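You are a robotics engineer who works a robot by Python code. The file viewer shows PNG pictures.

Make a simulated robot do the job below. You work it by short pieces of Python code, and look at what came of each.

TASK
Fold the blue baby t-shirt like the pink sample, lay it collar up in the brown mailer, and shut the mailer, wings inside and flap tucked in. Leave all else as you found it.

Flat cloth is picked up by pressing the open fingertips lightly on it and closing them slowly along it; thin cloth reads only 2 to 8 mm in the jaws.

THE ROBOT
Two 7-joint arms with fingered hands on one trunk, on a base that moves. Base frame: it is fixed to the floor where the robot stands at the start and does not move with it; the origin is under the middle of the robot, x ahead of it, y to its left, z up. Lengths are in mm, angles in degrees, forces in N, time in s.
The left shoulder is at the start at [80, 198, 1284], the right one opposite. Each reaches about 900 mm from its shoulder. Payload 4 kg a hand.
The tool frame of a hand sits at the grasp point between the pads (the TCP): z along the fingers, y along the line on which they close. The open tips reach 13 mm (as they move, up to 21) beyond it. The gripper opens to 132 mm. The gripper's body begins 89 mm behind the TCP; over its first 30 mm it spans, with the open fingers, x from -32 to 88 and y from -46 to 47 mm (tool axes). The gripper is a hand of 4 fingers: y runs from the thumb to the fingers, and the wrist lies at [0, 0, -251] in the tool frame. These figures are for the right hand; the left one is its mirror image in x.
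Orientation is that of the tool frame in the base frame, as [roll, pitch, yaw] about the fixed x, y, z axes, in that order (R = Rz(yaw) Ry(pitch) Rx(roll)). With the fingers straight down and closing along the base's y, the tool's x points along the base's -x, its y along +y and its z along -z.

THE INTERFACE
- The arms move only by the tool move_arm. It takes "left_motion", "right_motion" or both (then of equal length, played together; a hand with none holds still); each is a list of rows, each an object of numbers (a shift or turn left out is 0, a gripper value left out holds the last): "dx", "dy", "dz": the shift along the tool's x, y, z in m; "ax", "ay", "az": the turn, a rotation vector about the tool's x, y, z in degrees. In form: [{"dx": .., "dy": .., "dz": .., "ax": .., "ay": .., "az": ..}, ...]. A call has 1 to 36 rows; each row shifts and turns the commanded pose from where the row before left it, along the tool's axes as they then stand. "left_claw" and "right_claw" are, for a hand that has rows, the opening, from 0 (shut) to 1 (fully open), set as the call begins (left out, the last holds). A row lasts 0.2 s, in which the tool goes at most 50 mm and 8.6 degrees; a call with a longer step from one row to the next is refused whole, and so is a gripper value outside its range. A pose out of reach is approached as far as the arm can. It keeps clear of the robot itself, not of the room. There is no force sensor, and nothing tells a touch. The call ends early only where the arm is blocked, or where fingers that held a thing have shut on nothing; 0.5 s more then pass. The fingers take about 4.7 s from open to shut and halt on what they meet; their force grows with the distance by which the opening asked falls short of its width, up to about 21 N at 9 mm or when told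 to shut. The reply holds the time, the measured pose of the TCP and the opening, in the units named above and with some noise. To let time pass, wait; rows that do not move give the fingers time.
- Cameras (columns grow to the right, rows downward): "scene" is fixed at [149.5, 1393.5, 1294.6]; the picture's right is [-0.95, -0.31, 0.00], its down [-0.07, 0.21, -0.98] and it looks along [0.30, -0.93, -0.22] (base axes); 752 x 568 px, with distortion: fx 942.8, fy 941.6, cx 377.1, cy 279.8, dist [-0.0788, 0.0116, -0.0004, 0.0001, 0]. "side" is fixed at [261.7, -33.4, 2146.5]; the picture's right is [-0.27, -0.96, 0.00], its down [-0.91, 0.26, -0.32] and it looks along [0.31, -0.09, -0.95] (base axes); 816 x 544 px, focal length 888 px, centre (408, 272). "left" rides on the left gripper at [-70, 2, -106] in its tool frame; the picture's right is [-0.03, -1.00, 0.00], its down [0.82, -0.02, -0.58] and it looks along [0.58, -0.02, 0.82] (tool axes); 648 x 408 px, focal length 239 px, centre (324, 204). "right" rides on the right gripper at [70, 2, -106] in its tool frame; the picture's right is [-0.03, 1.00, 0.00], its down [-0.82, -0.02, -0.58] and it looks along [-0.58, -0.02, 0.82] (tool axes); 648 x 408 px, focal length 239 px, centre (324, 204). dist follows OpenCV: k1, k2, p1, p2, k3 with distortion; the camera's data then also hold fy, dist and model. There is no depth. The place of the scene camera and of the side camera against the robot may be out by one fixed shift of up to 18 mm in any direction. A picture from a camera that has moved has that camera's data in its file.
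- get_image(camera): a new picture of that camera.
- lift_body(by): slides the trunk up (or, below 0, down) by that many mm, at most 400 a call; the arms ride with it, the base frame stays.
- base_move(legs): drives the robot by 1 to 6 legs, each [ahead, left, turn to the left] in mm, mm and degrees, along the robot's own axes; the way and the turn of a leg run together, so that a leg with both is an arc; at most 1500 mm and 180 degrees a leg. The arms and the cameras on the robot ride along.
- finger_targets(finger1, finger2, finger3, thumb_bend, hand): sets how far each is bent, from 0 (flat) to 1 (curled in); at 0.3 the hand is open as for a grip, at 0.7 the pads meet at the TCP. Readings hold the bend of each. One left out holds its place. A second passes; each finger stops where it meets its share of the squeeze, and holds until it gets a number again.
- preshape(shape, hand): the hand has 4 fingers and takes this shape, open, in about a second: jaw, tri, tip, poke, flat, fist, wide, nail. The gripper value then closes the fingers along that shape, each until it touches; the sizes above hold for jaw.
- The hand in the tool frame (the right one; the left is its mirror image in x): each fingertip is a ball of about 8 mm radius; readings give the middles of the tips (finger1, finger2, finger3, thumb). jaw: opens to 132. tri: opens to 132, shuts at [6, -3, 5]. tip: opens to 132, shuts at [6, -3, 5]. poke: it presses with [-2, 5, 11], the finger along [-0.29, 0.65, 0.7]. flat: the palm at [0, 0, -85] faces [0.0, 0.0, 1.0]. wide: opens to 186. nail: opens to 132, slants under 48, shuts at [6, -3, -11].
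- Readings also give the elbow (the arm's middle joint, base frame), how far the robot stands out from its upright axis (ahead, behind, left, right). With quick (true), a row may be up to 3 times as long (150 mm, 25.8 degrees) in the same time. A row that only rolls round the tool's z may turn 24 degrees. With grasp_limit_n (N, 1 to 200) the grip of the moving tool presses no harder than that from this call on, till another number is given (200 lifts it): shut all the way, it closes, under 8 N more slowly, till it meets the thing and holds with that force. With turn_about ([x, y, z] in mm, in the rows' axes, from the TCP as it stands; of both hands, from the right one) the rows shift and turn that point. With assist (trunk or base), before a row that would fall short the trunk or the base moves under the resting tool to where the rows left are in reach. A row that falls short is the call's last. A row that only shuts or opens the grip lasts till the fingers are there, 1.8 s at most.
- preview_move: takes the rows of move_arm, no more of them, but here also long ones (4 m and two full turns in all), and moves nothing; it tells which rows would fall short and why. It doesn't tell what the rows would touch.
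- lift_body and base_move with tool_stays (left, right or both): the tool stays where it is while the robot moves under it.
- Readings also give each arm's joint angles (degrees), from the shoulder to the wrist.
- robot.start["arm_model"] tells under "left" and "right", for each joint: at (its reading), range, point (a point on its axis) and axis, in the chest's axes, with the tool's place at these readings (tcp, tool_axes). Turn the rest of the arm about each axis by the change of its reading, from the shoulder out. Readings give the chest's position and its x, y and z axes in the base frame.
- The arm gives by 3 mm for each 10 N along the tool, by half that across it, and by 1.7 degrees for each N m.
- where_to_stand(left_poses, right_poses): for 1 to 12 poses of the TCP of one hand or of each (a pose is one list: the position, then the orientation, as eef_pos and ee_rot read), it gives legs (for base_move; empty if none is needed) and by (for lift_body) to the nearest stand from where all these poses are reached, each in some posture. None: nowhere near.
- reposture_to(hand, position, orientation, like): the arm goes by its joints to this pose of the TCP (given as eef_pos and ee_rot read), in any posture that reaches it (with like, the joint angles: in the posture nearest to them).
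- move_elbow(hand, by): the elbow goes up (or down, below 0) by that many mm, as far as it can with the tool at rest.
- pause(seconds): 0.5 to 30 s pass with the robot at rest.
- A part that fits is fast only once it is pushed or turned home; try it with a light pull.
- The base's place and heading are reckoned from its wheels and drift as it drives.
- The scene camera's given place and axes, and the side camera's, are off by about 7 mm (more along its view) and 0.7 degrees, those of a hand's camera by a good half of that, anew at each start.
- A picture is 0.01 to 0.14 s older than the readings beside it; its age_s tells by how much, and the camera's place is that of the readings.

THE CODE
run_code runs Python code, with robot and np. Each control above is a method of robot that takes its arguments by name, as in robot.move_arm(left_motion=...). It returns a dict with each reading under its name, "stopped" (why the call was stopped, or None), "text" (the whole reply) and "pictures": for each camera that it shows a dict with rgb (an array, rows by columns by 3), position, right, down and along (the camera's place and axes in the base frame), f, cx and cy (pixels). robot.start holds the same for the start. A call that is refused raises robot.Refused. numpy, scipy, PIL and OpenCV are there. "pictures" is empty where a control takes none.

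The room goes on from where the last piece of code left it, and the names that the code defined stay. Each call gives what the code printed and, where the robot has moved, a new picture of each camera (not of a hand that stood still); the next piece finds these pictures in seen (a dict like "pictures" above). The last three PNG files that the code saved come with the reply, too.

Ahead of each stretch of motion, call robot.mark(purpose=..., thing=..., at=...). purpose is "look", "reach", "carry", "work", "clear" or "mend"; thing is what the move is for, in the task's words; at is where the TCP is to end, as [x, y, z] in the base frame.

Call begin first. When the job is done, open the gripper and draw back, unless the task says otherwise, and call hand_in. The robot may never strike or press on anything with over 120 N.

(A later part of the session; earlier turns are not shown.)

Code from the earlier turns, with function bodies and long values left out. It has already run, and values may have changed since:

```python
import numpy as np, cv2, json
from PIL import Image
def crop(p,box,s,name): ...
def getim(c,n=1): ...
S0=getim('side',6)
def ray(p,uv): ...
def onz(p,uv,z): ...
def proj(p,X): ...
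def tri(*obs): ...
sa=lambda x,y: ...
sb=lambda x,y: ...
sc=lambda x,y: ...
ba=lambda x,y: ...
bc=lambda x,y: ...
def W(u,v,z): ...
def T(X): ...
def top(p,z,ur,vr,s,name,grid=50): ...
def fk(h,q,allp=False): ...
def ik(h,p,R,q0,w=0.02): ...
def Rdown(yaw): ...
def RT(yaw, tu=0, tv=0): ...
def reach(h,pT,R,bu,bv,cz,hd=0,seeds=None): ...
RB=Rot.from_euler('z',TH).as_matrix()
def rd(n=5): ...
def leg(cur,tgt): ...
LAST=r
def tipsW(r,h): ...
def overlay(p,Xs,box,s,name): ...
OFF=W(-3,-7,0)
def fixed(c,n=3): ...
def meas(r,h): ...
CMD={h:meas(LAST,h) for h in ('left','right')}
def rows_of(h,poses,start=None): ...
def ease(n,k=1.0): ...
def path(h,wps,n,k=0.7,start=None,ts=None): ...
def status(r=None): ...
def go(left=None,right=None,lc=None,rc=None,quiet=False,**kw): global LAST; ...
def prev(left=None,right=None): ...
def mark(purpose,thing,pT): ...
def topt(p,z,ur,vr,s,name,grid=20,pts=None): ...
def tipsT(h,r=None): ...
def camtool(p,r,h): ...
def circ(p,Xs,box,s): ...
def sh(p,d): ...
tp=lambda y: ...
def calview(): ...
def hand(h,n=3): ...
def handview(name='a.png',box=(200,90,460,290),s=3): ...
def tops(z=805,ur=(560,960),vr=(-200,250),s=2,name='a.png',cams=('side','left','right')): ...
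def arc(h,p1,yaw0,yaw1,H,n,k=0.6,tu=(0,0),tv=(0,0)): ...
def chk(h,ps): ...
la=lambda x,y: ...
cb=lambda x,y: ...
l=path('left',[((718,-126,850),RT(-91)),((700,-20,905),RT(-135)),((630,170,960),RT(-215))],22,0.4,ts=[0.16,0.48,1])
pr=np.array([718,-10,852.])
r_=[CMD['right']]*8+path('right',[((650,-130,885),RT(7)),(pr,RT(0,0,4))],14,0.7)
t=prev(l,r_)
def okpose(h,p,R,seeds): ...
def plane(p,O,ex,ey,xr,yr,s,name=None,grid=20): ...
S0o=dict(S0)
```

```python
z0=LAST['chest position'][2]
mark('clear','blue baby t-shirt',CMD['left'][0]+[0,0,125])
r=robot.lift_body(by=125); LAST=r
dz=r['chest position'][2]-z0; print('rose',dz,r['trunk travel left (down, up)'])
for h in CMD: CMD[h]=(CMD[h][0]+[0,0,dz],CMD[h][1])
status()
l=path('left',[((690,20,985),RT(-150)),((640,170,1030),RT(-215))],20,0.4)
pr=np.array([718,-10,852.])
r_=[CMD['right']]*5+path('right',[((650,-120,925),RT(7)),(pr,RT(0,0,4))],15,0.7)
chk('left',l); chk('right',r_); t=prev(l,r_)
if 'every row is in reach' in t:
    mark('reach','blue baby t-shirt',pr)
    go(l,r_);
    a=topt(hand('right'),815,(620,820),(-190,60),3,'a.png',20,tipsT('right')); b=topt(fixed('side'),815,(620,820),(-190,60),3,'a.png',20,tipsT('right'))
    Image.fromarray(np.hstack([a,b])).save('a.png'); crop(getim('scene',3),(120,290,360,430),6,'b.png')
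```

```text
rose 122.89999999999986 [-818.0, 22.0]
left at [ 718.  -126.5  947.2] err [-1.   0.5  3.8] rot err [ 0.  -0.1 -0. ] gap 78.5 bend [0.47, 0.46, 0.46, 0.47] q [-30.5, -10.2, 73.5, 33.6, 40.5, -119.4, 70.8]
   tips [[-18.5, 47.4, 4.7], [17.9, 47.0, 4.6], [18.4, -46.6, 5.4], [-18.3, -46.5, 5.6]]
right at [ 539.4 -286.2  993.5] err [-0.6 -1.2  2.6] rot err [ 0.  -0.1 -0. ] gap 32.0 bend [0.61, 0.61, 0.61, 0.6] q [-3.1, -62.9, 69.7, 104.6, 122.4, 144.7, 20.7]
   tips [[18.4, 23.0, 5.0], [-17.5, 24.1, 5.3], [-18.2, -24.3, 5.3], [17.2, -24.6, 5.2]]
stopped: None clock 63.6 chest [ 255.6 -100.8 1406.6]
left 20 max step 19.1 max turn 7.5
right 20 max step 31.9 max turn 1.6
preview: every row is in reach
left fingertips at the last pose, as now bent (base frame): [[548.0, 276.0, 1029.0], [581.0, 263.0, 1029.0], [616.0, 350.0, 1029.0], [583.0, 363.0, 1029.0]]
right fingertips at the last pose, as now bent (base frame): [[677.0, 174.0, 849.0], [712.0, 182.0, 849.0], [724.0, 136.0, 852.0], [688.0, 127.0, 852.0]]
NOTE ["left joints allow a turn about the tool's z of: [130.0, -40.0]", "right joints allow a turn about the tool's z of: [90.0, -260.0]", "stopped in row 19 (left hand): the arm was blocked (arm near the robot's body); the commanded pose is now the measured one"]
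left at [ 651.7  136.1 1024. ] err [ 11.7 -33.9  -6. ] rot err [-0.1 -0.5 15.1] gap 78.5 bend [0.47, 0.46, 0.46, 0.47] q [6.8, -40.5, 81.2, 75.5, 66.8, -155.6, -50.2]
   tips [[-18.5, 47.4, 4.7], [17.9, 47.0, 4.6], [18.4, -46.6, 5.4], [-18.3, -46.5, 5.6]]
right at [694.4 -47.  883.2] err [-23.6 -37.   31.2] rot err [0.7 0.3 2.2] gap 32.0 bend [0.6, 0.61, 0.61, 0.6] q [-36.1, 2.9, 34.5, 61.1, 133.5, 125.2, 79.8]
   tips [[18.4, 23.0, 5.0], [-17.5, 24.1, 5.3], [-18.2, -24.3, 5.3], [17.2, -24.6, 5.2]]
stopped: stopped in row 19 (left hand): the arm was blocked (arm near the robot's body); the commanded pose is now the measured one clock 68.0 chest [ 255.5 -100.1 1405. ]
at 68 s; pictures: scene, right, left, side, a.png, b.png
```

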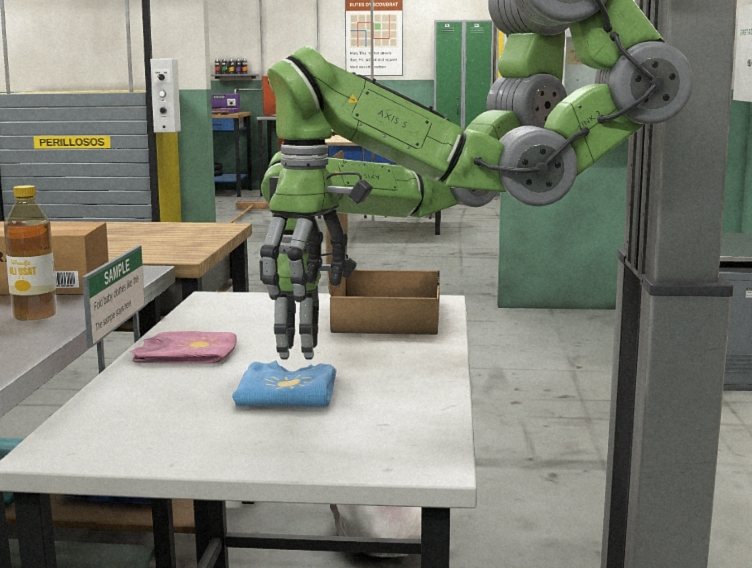

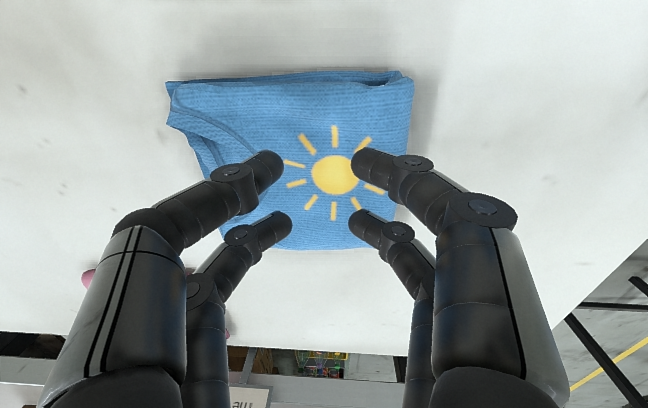

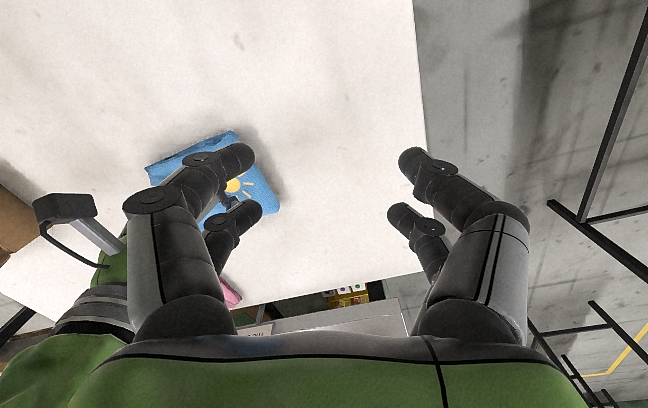

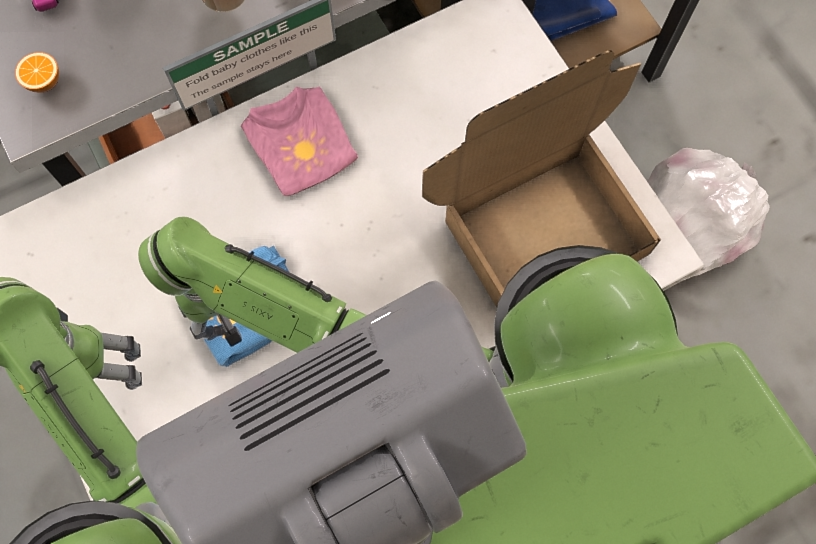

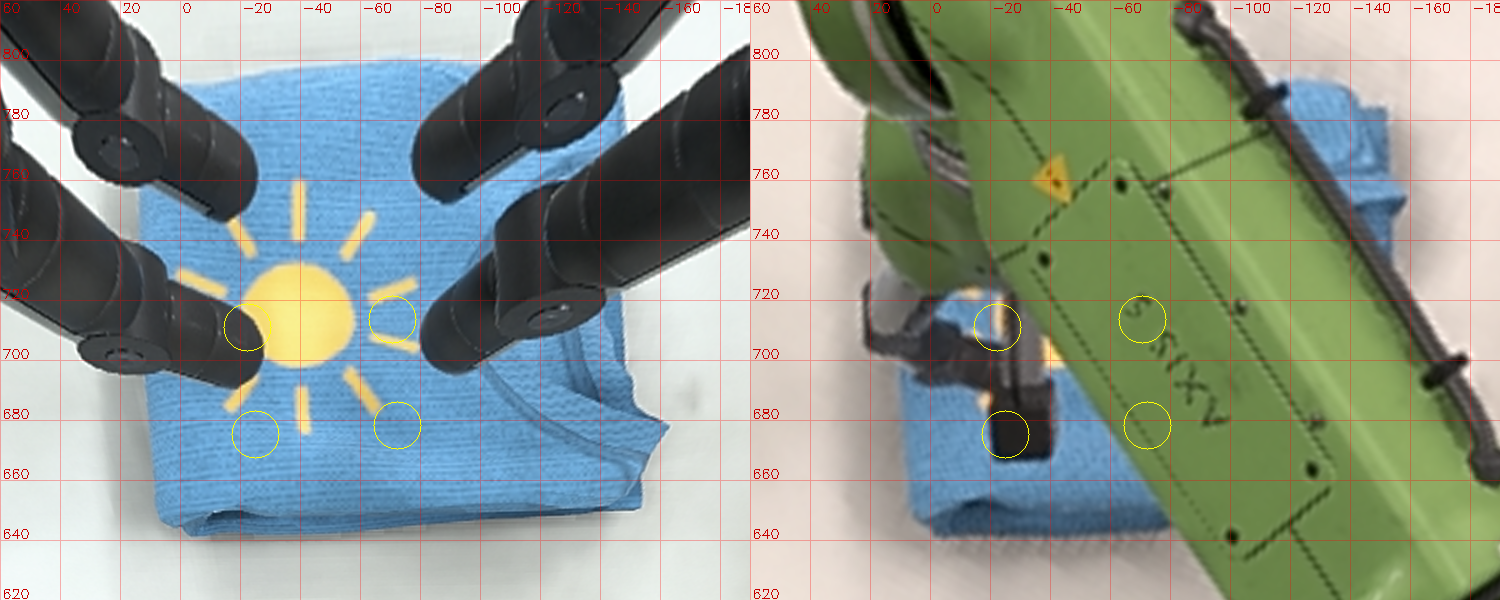

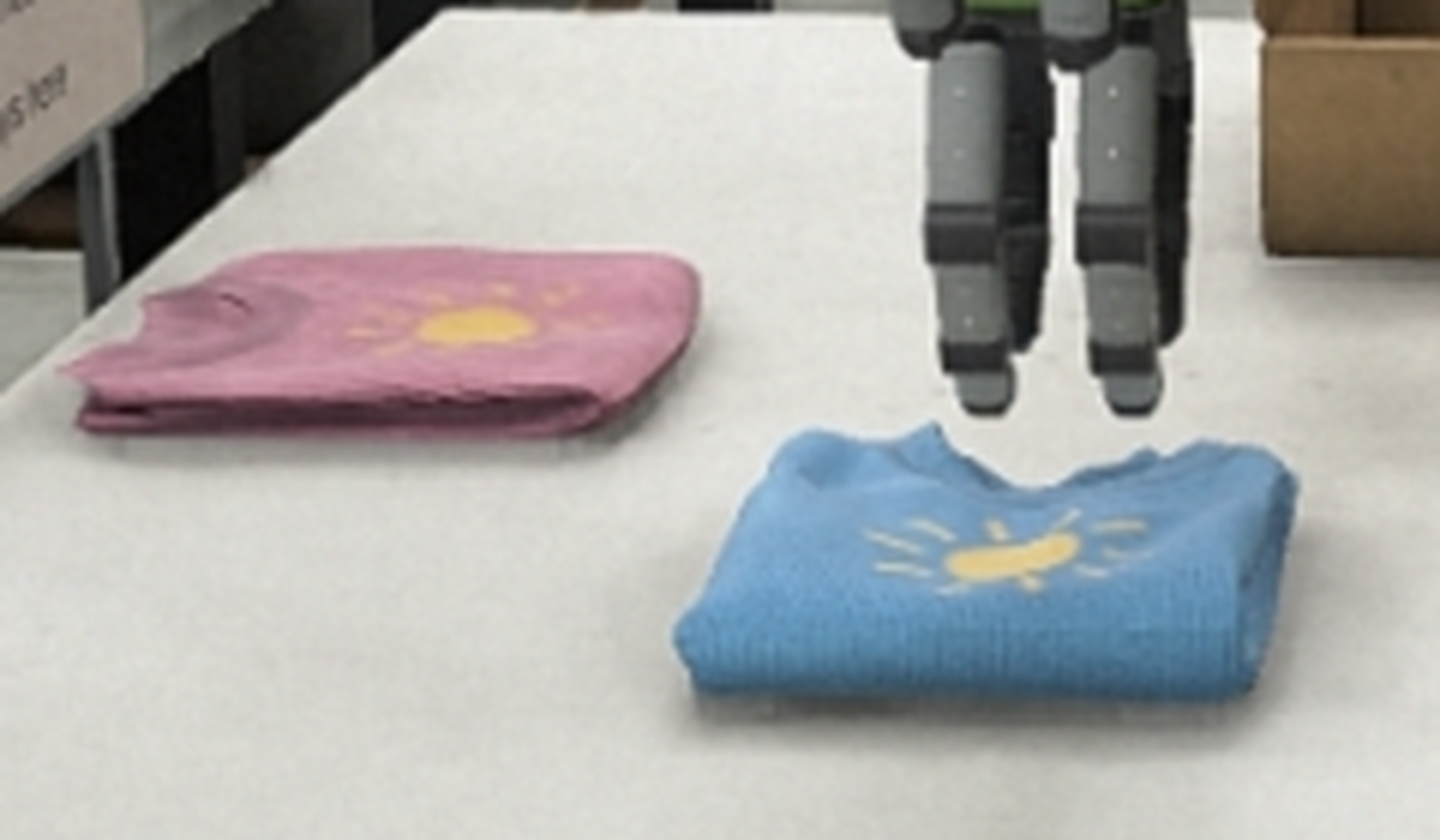

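```python
def sync(hs=('left','right')):
    for h in hs: CMD[h]=meas(LAST,h)
sync()
l=path('left',[((715,215,1015),RT(-235))],7,0.6)
pr=np.array([719,-4,850.])
r_=[CMD['right']]*1+path('right',[(pr,RT(-2,0,5))],6,0.8)
chk('left',l); t=prev(l,r_)
if 'every row is in reach' in t:
    mark('reach','blue baby t-shirt',pr)
    go(l,r_);
    a=topt(hand('right'),812,(640,800),(-90,60),5,'a.png',10,tipsT('right'))
```

```text
left 7 max step 18.8 max turn 6.5
preview: every row is in reach
left fingertips at the last pose, as now bent (base frame): [[602.0, 350.0, 1009.0], [629.0, 326.0, 1009.0], [691.0, 396.0, 1010.0], [664.0, 420.0, 1009.0]]
right fingertips at the last pose, as now bent (base frame): [[679.0, 182.0, 843.0], [714.0, 189.0, 843.0], [723.0, 142.0, 847.0], [688.0, 135.0, 847.0]]
NOTE ["left joints allow a turn about the tool's z of: [80.0, -280.0]", "right joints allow a turn about the tool's z of: [80.0, -270.0]"]
left at [ 714.7  214.6 1014.5] err [-0.3 -0.4 -0.5] rot err [ 0.1 -0.2 -0. ] gap 78.5 bend [0.47, 0.46, 0.46, 0.47] q [16.7, -20.6, 76.3, 56.9, 59.5, -147.2, -102.4]
   tips [[-18.5, 47.4, 4.7], [17.9, 47.0, 4.6], [18.4, -46.6, 5.4], [-18.3, -46.5, 5.6]]
right at [719.3  -2.9 849.8] err [ 0.3  1.1 -0.2] rot err [-0.  -0.1 -0. ] gap 32.0 bend [0.6, 0.61, 0.61, 0.6] q [-39.3, 18.1, 23.5, 47.2, 139.5, 112.0, 95.0]
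   tips [[18.4, 23.0, 5.0], [-17.5, 24.1, 5.3], [-18.2, -24.3, 5.3], [17.2, -24.6, 5.2]]
stopped: None clock 70.6 chest [ 256.7  -98.5 1404.8]
at 71 s; pictures: scene, right, left, side, a.png
```

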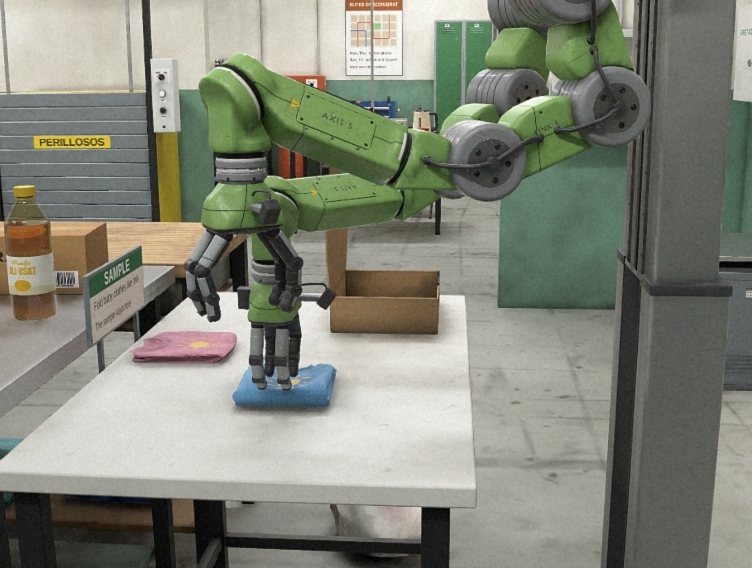

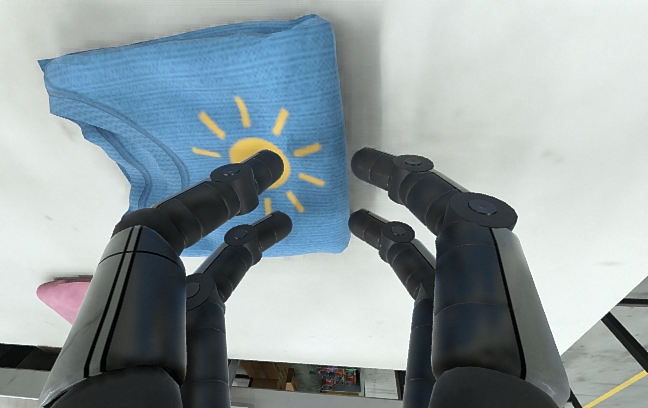

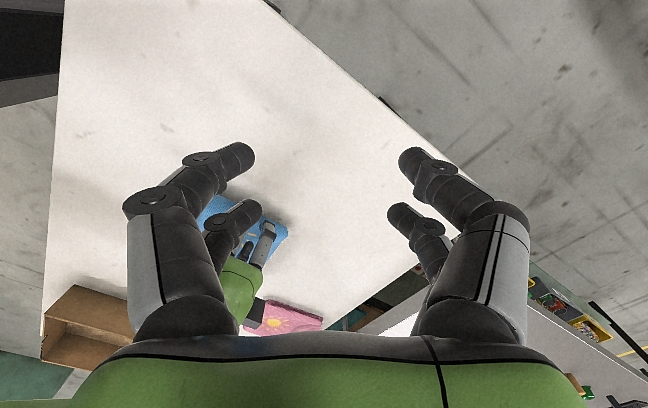

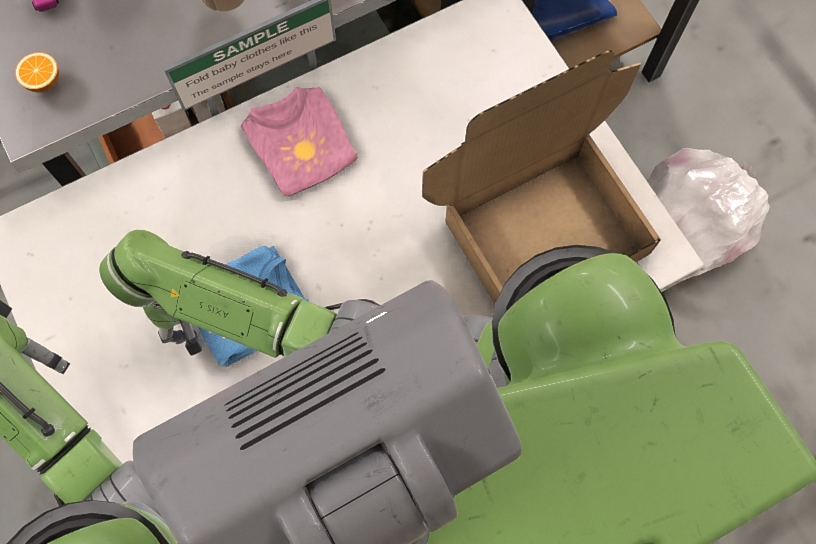

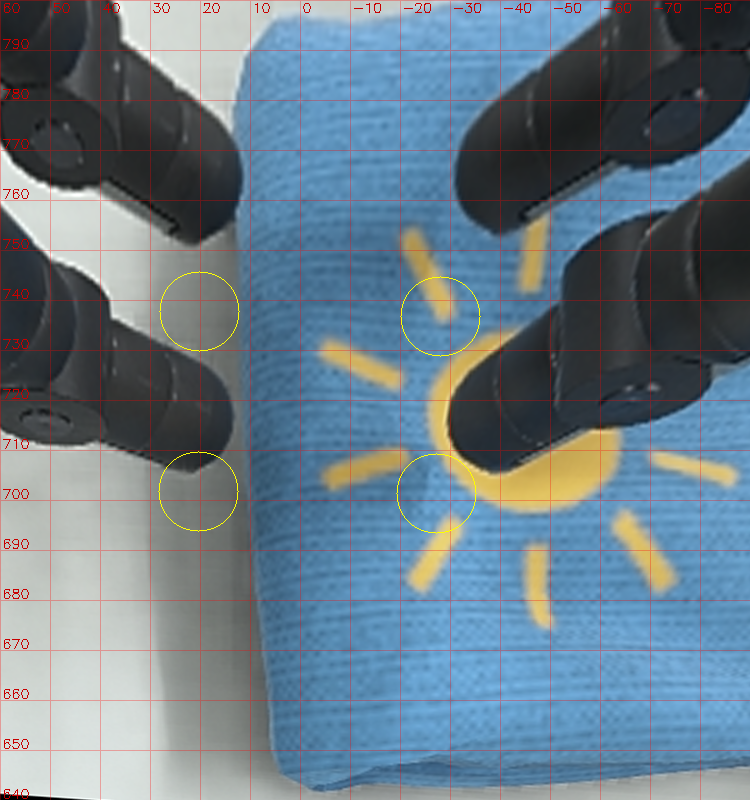

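```python
pr=np.array([718.5,-4.5,816.8])
mark('reach','blue baby t-shirt',pr)
go(None,path('right',[(pr,RT(-2,0,5))],4,1));
crop(getim('right',2),(170,10,470,290),3,'b.png')
pr=pr+[0,-12,0.5]
mark('work','blue baby t-shirt',pr)
r_=path('right',[(pr,RT(-2,0,3))],6,0)
go(None,r_+[r_[-1]]*3,None,0);
crop(getim('right',3),(20,0,470,290),3,'a.png'); crop(getim('scene',3),(190,290,410,450),6,'c.png')
```

```text
NOTE ["right joints allow a turn about the tool's z of: [70.0, -280.0]"]
left at [ 714.3  214.5 1014.8] err [-0.7 -0.5 -0.2] rot err [ 0.1 -0.2 -0. ] gap 78.5 bend [0.47, 0.46, 0.46, 0.47] q [16.7, -20.5, 76.2, 56.9, 59.4, -147.2, -102.5]
   tips [[-18.5, 47.4, 4.7], [17.9, 47.0, 4.6], [18.4, -46.6, 5.4], [-18.3, -46.5, 5.6]]
right at [719.4  -2.7 818.7] err [0.9 1.8 1.9] rot err [-0.1 -0.3 -0.1] gap 32.7 bend [0.6, 0.61, 0.6, 0.6] q [-39.4, 22.0, 17.5, 43.6, 143.3, 104.0, 99.5]
   tips [[18.4, 23.0, 5.0], [-17.5, 24.1, 5.3], [-18.2, -24.3, 5.3], [17.2, -24.6, 5.2]]
stopped: None clock 71.9 chest [ 255.6  -98.8 1404.9]
NOTE ["right joints allow a turn about the tool's z of: [70.0, -270.0]"]
left at [ 715.   214.4 1014.2] err [-0.  -0.6 -0.8] rot err [ 0.1 -0.2 -0. ] gap 78.5 bend [0.47, 0.46, 0.46, 0.47] q [16.6, -20.3, 76.1, 56.8, 59.4, -147.1, -102.5]
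   tips [[-18.5, 47.4, 4.7], [17.9, 47.0, 4.6], [18.4, -46.6, 5.4], [-18.3, -46.5, 5.6]]
right at [719.8 -14.  819.8] err [1.3 2.5 2.5] rot err [-0.1 -0.3 -0.2] gap 3.6 bend [0.7, 0.7, 0.68, 0.68] q [-37.5, 17.9, 19.7, 47.5, 144.4, 104.7, 97.1]
   tips [[18.2, 8.4, 6.5], [-18.2, 7.0, 5.0], [-17.6, -12.3, 3.9], [18.2, -8.9, 4.3]]
stopped: None clock 74.2 chest [ 255.9  -98.6 1404.8]
at 75 s; pictures: scene, right, side, b.png, a.png, c.png
```

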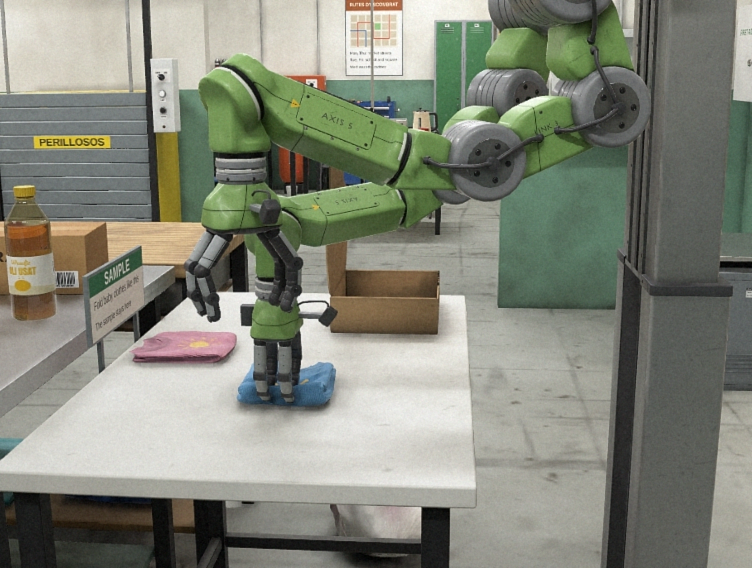

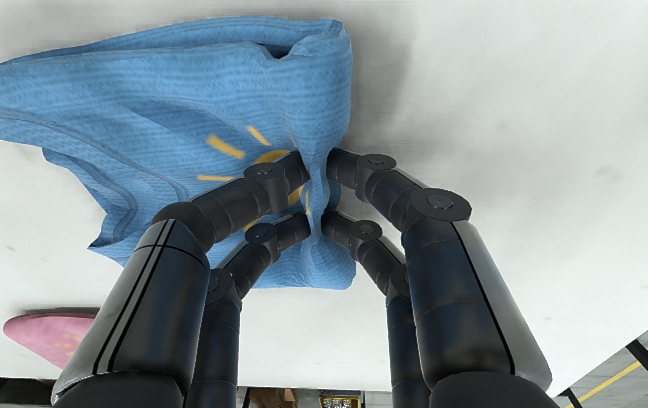

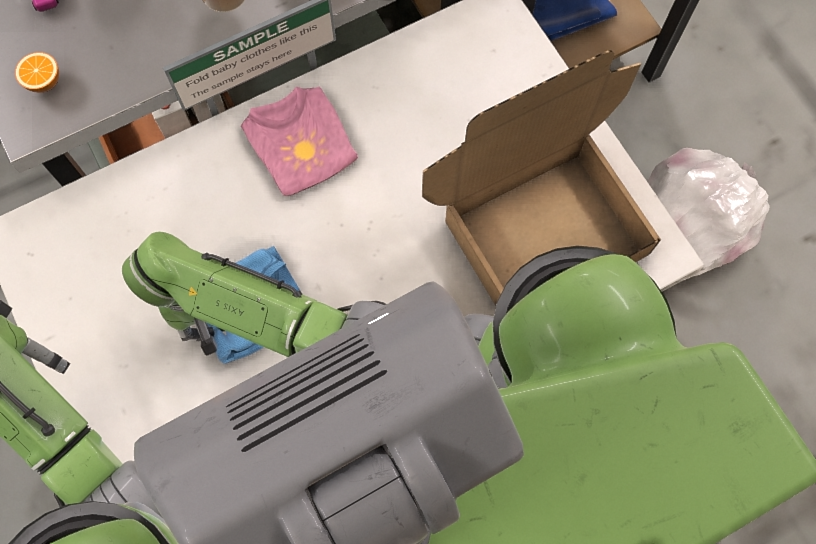

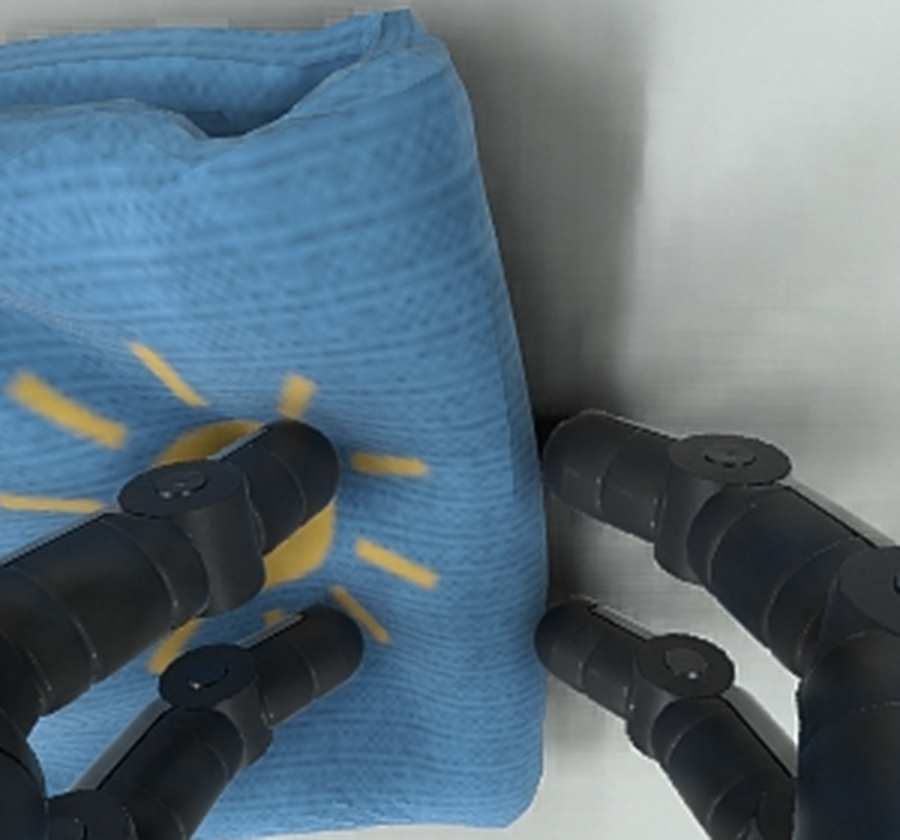

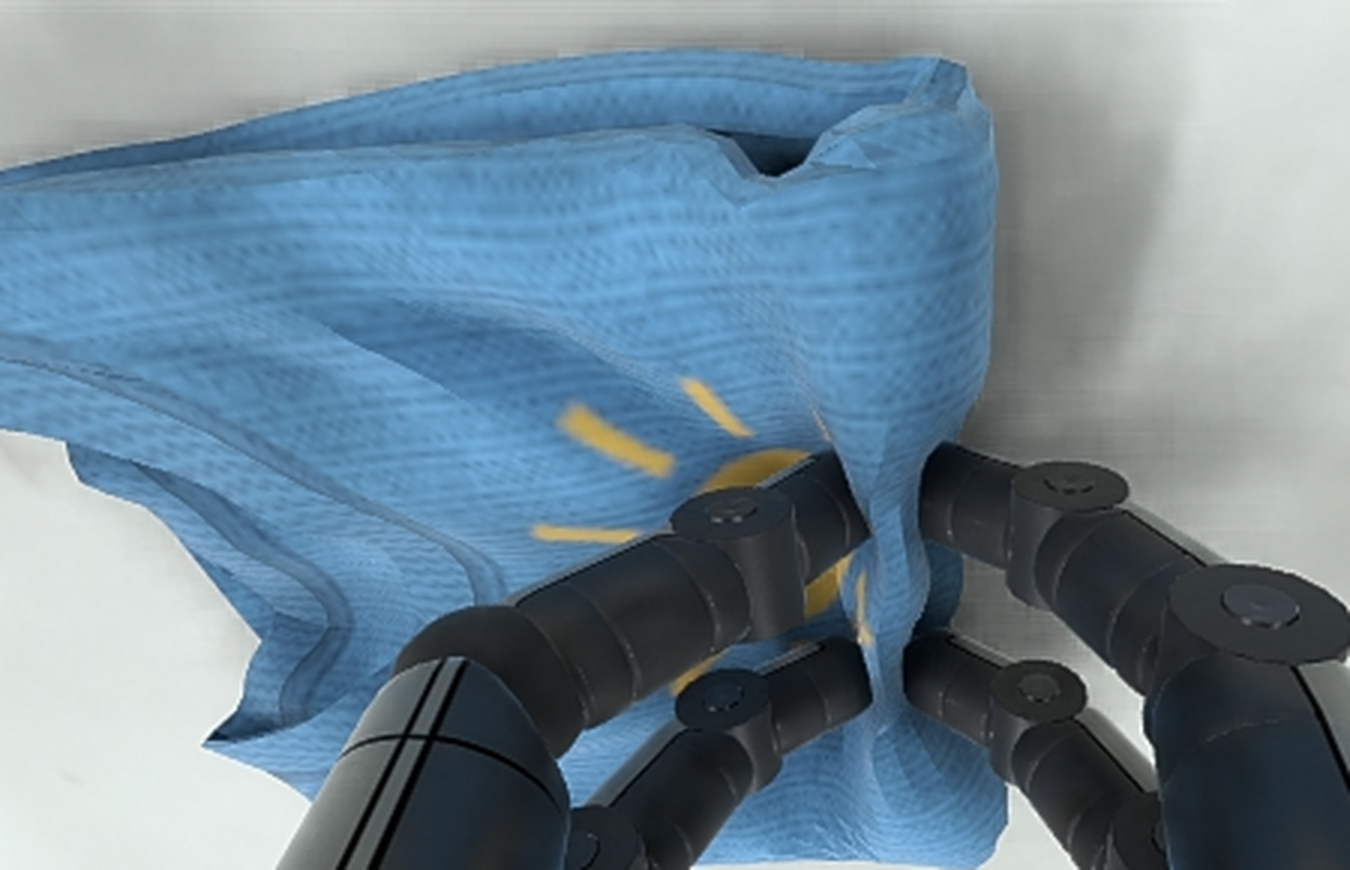

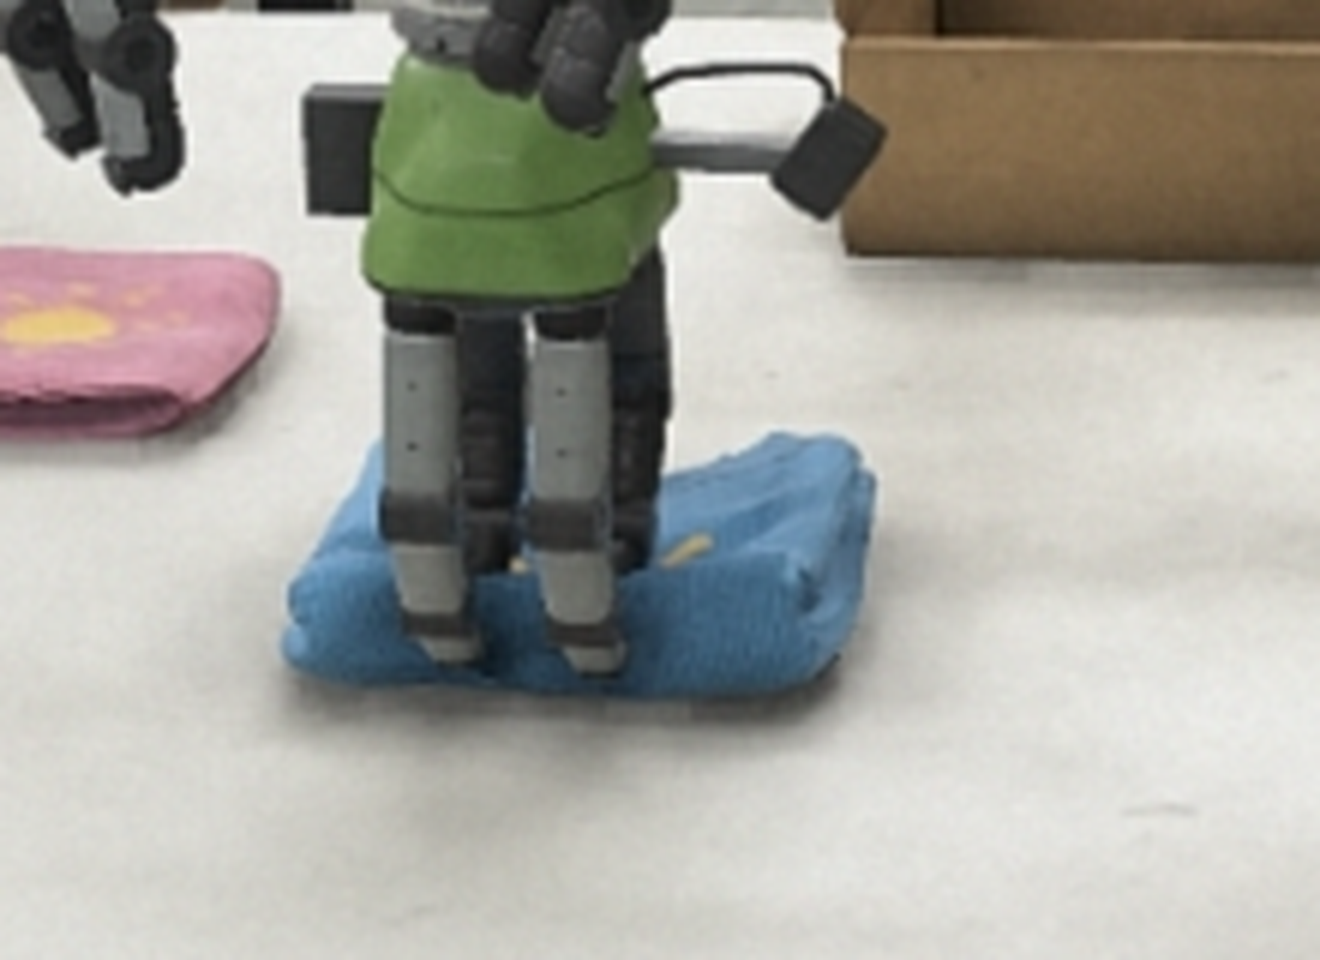

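```python
pr=np.array([700,-185,1045.])
r_=path('right',[((718,-28,870),RT(-2,0,8)),((715,-85,950),RT(-1,0,12)),(pr,RT(0,0,12))],15,0.8)
chk('right',r_); t=prev(None,r_)
if 'every row is in reach' in t:
    mark('carry','blue baby t-shirt',pr)
    go(None,r_);
    crop(getim('scene',3),(190,160,450,420),4,'b.png')
```

```text
right 15 max step 27.8 max turn 1.7
preview: every row is in reach
right fingertips at the last pose, as now bent (base frame): [[705.0, -17.0, 1037.0], [740.0, -9.0, 1038.0], [744.0, -27.0, 1043.0], [709.0, -33.0, 1042.0]]
NOTE ["right joints allow a turn about the tool's z of: [130.0, -220.0]"]
left at [ 715.3  214.1 1014.4] err [ 0.3 -0.9 -0.6] rot err [ 0.1 -0.2 -0. ] gap 78.5 bend [0.47, 0.46, 0.46, 0.47] q [16.6, -19.5, 73.7, 58.6, 59.7, -147.5, -102.2]
   tips [[-18.5, 47.4, 4.7], [17.9, 47.0, 4.6], [18.4, -46.6, 5.4], [-18.3, -46.5, 5.6]]
right at [ 700.  -184.9 1044.1] err [ 0.   0.1 -0.9] rot err [ 0. -0.  0.] gap 3.6 bend [0.7, 0.71, 0.68, 0.68] q [-24.0, -23.0, 87.1, 47.1, 101.1, 155.7, 42.7]
   tips [[18.2, 8.4, 6.5], [-18.2, 7.0, 5.0], [-17.6, -12.3, 3.9], [18.2, -8.9, 4.3]]
stopped: None clock 80.4 chest [ 256.2  -99.4 1409. ]
at 80 s; pictures: scene, right, side, b.png
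```

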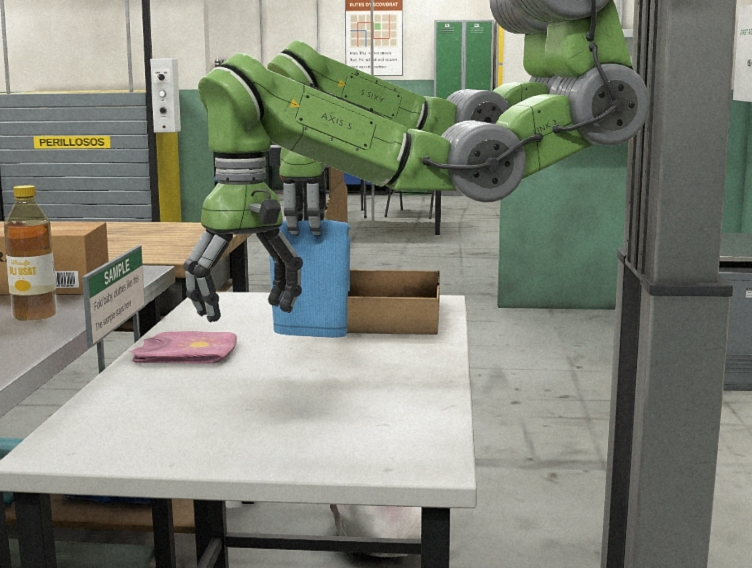

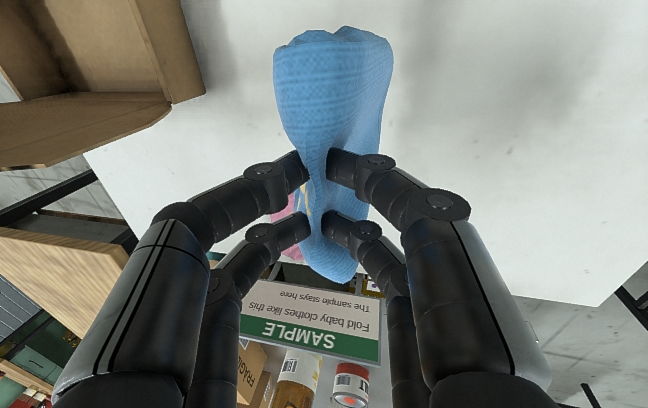

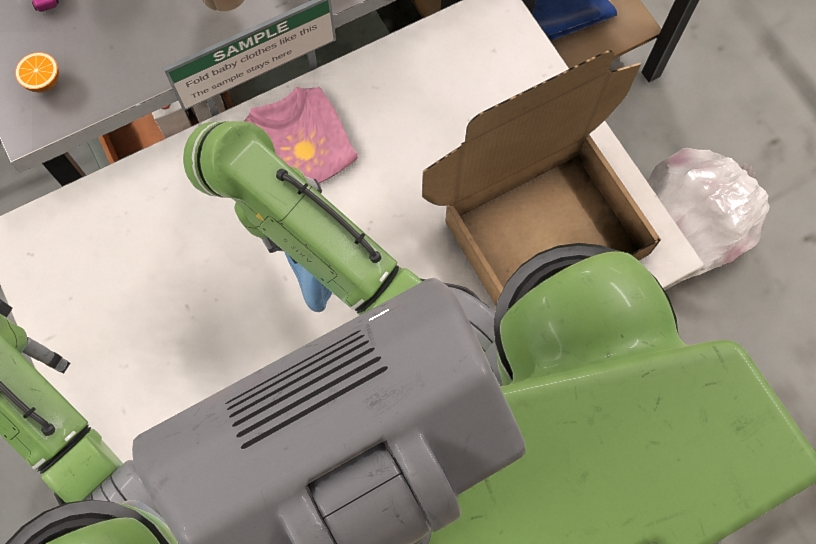

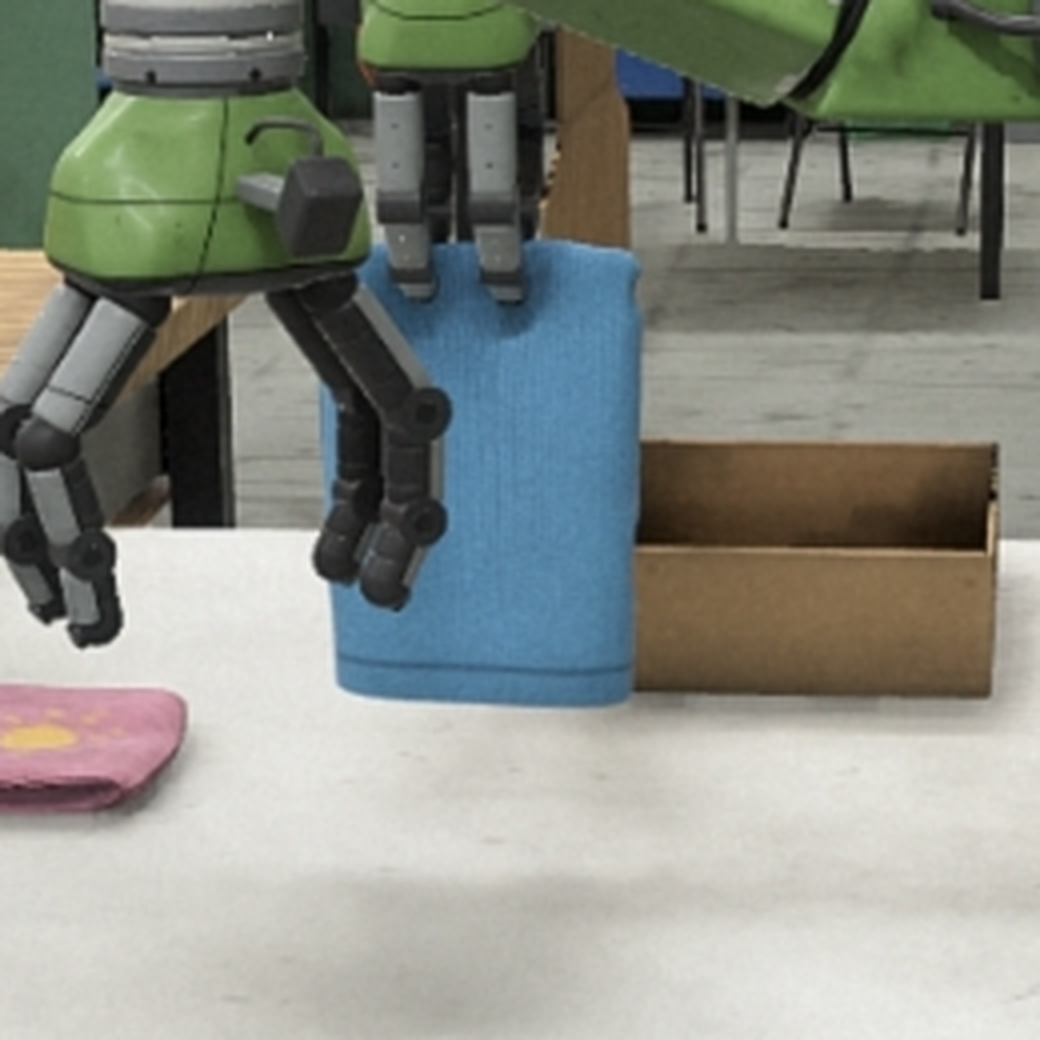

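```python
Lh=hand('left',3); Cc=fixed('scene',3); Sd=fixed('side',3); Rh=hand('right',3)
def onv(p,uv,v):
    o,d=ray(p,uv); o=T(o); d=T(d); return o+d*(v-o[1])/d[1]
for v in (-160,-185,-210): print(v,onv(Cc,(275,333),v),onv(Cc,(347,335),v),onv(Cc,(310,221),v))
crop(Lh,(0,150,324,408),4,'a.png'); crop(Sd,(240,200,380,340),6,'b.png')
SEED={'left':[[0,-20,70,60,55,-140,-100],[0,30,70,10,55,-140,-100],[0,-40,40,100,30,-90,-60]],'right':[[0,-20,70,60,125,140,0],[0,30,70,10,125,140,0],[0,-40,40,100,150,90,0]]}
def feas(h,pT,R,bu,bv,cz): 
    q,e=okpose(h,np.array(pT,float)-[bu,bv,cz],R,SEED[h]); return q,round(e,1)
for bu in (90,130):
    print('---',bu)
    for th in (90,60,45,30):
        d=np.array([-np.cos(np.radians(th)),0,np.sin(np.radians(th))]); n=np.array([-d[2],0,d[0]])
        p=np.array([691,-662,868])+160*d+33*n
        print(th,p,*feas('right',p,RT(0,th-90),bu,-547,1409))
    print('lay0',*feas('right',(590,-620,1060),RT(0,0,12),bu,-547,1409)); print('lay1',*feas('right',(590,-480,822),RT(0),bu,-547,1409))
    print('flap',*feas('right',(470,-600,890),RT(90,-30),bu,-547,1409))
```

```text
-160 [ 752.9 -160.   869.5] [ 633.6 -160.   869. ] [ 691.8 -160.  1056.9]
-185 [ 757.8 -185.   862.3] [ 636.5 -185.   861.7] [ 695.7 -185.  1052.8]
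-210 [ 762.8 -210.   855.1] [ 639.4 -210.   854.5] [ 699.5 -210.  1048.8]
--- 90
90 [ 658. -662. 1028.] [ -9.6  11.4  51.5  48.7 121.7 145.7  41.3] 0.0
60 [ 582.4 -662.   990.1] [-16.  -31.3  51.6  92.9 140.5 101.5  73.3] 0.0
45 [ 554.5 -662.   957.8] [-21.7 -43.4  42.1 101.2 143.3  68.5  96.5] 0.0
30 [ 535.9 -662.   919.4] [-29.  -44.   28.   99.2 123.4  41.6 134.6] 0.1
lay0 [-22.8  -2.9  73.4  42.6  96.3 160.7  36.2] 0.0
lay1 [-32.2  20.6  23.2  37.3 150.4  97.4  92.5] 0.0
flap [-39.5 -47.4  50.3  89.7 136.4  82.7  18.9] 0.0
--- 130
90 [ 658. -662. 1028.] [-10.4  -0.1  59.9  54.1 117.2 151.2  37.6] 0.0
60 [ 582.4 -662.   990.1] [-18.5 -38.   49.9 101.4 139.1 102.2  75.2] 0.0
45 [ 554.5 -662.   957.8] [-26.2 -48.8  38.7 108.4 139.6  68.6 102.1] 0.0
30 [ 535.9 -662.   919.4] [-37.2 -48.9  26.1 103.5 113.9  47.  144.6] 0.1
lay0 [-24.9 -15.1  83.4  45.   94.3 163.   36.2] 0.0
lay1 [-34.8   9.7  30.2  44.7 148.3 102.   93.1] 0.0
flap [-46.9 -52.5  48.9  94.8 132.9  84.5  26. ] 0.0
at 83 s; pictures: a.png, b.png
```

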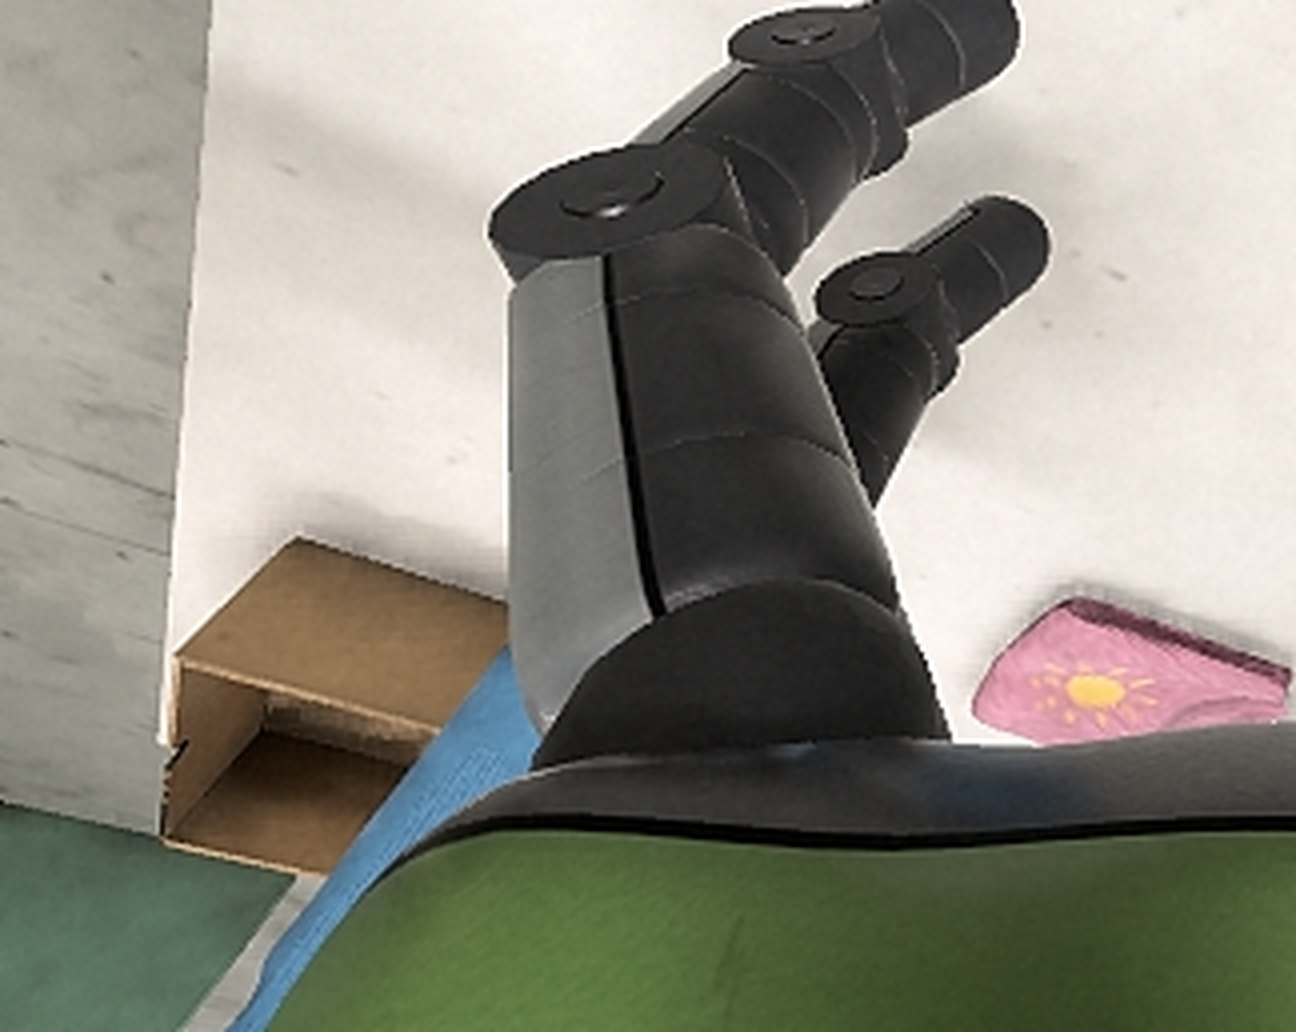

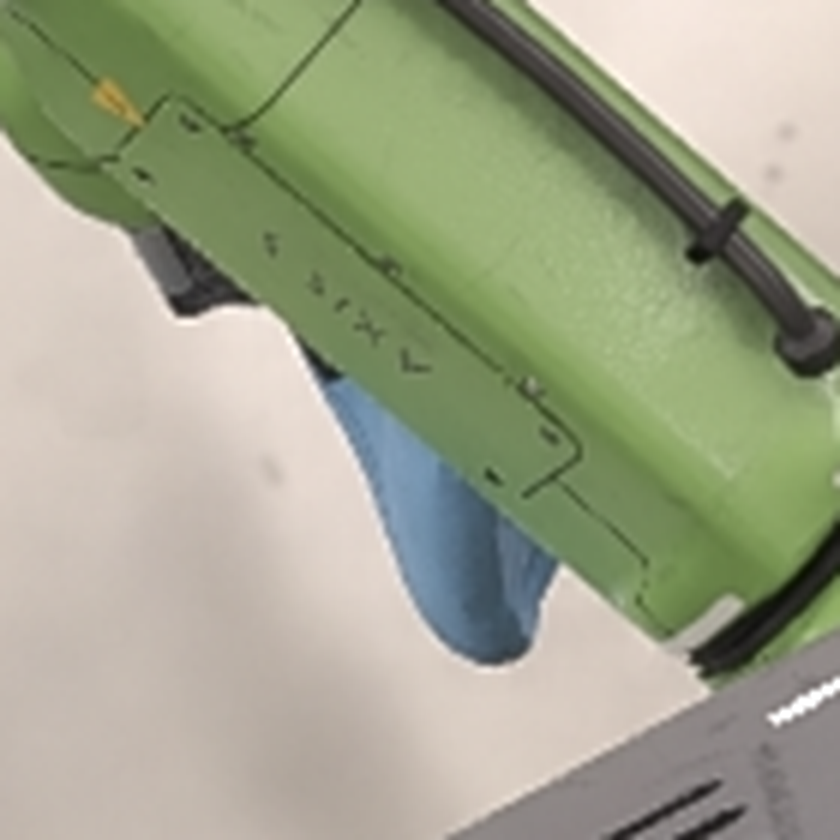

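```python
pr=np.array([742,-178,1076.])
r_=path('right',[(pr,RT(0,0,12))],4,0.8); t=prev(None,r_)
if 'every row is in reach' in t:
    mark('carry','blue baby t-shirt',(586,-625,1076))
    go(None,r_);
    ch=T(LAST['chest position']); hd=np.degrees(np.arctan2(LAST['chest axes'][0][1],LAST['chest axes'][0][0]))-13.3; print(ch,hd)
    du,dv=101-ch[0],-547-ch[1]
    c,s=np.cos(np.radians(hd)),np.sin(np.radians(hd)); rot=lambda a,b:[float(c*a+s*b),float(-s*a+c*b),0.0]
    r=robot.base_move(legs=[rot(du,-110),rot(0,dv+110)]); LAST=r; print(r['text']); sync(); status()
```

```text
preview: every row is in reach
right fingertips at the last pose, as now bent (base frame): [[744.0, 0.0, 1068.0], [779.0, 7.0, 1070.0], [784.0, -11.0, 1074.0], [748.0, -16.0, 1073.0]]
NOTE ["right joints allow a turn about the tool's z of: [130.0, -220.0]"]
left at [ 715.4  214.2 1014.2] err [ 0.4 -0.8 -0.8] rot err [ 0.1 -0.2 -0. ] gap 78.5 bend [0.47, 0.46, 0.46, 0.47] q [16.6, -19.7, 73.8, 58.6, 59.7, -147.5, -102.1]
   tips [[-18.5, 47.4, 4.7], [17.9, 47.0, 4.6], [18.4, -46.6, 5.4], [-18.3, -46.5, 5.6]]
right at [ 742.4 -177.5 1076.4] err [0.4 0.5 0.4] rot err [-0.1  0.1  0. ] gap 3.6 bend [0.7, 0.71, 0.68, 0.68] q [-22.7, -9.5, 86.6, 35.2, 98.8, 158.0, 39.0]
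   tips [[18.2, 8.4, 6.5], [-18.2, 7.0, 5.0], [-17.6, -12.3, 3.9], [18.2, -8.9, 4.3]]
stopped: None clock 84.0 chest [ 256.8  -99.  1409. ]
[ 256.8  -99.  1409. ] 0.23874477599140143
clock: 88.1
left_eef_pos: [592.7, -115.0, 1014.4]
left_ee_rot: [-179.8, 0.1, -41.8]
left_finger_gap: 78.5
left_shape: jaw
left_bend: [0.47, 0.46, 0.46, 0.47]
left_fingertips: [[-18.5, 47.4, 4.7], [17.9, 47.0, 4.6], [18.4, -46.6, 5.4], [-18.3, -46.5, 5.6]]
left_joint angles: [16.6, -19.6, 73.8, 58.6, 59.7, -147.5, -102.1]
left_elbow: [334.0, -264.0, 1182.0]
right_eef_pos: [708.6, -490.1, 1075.9]
right_ee_rot: [-168.0, 0.0, -166.7]
right_finger_gap: 3.6
right_shape: jaw
right_bend: [0.7, 0.71, 0.68, 0.68]
right_fingertips: [[18.2, 8.4, 6.5], [-18.2, 7.0, 5.0], [-17.6, -12.3, 3.9], [18.2, -8.9, 4.3]]
right_joint angles: [-22.7, -9.7, 86.6, 35.4, 98.9, 157.9, 39.1]
right_elbow: [455.0, -614.0, 1241.0]
trunk travel left (down, up): [-819.0, 21.0]
robot x, y, heading: [218.0, -525.1, 13.6]
stands out: [550.0, 280.0, 390.0, 290.0]
chest position: [218.3, -525.4, 1409.0]
chest axes: [[0.9724, 0.2335, -0.0022], [-0.2335, 0.9724, 0.0003], [0.0022, 0.0002, 1.0]]
left at [ 550.3 -248.3 1014.4] err [0. 0. 0.] rot err [0. 0. 0.] gap 78.5 bend [0.47, 0.46, 0.46, 0.47] q [16.6, -19.6, 73.8, 58.6, 59.7, -147.5, -102.1]
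   tips [[-18.5, 47.4, 4.7], [17.9, 47.0, 4.6], [18.4, -46.6, 5.4], [-18.3, -46.5, 5.6]]
right at [ 576.8 -640.  1075.9] err [0. 0. 0.] rot err [0. 0. 0.] gap 3.6 bend [0.7, 0.71, 0.68, 0.68] q [-22.7, -9.7, 86.6, 35.4, 98.9, 157.9, 39.1]
   tips [[18.2, 8.4, 6.5], [-18.2, 7.0, 5.0], [-17.6, -12.3, 3.9], [18.2, -8.9, 4.3]]
stopped: None clock 88.1 chest [  91.6 -561.5 1409. ]
at 88 s; pictures: scene, right, left, side
```

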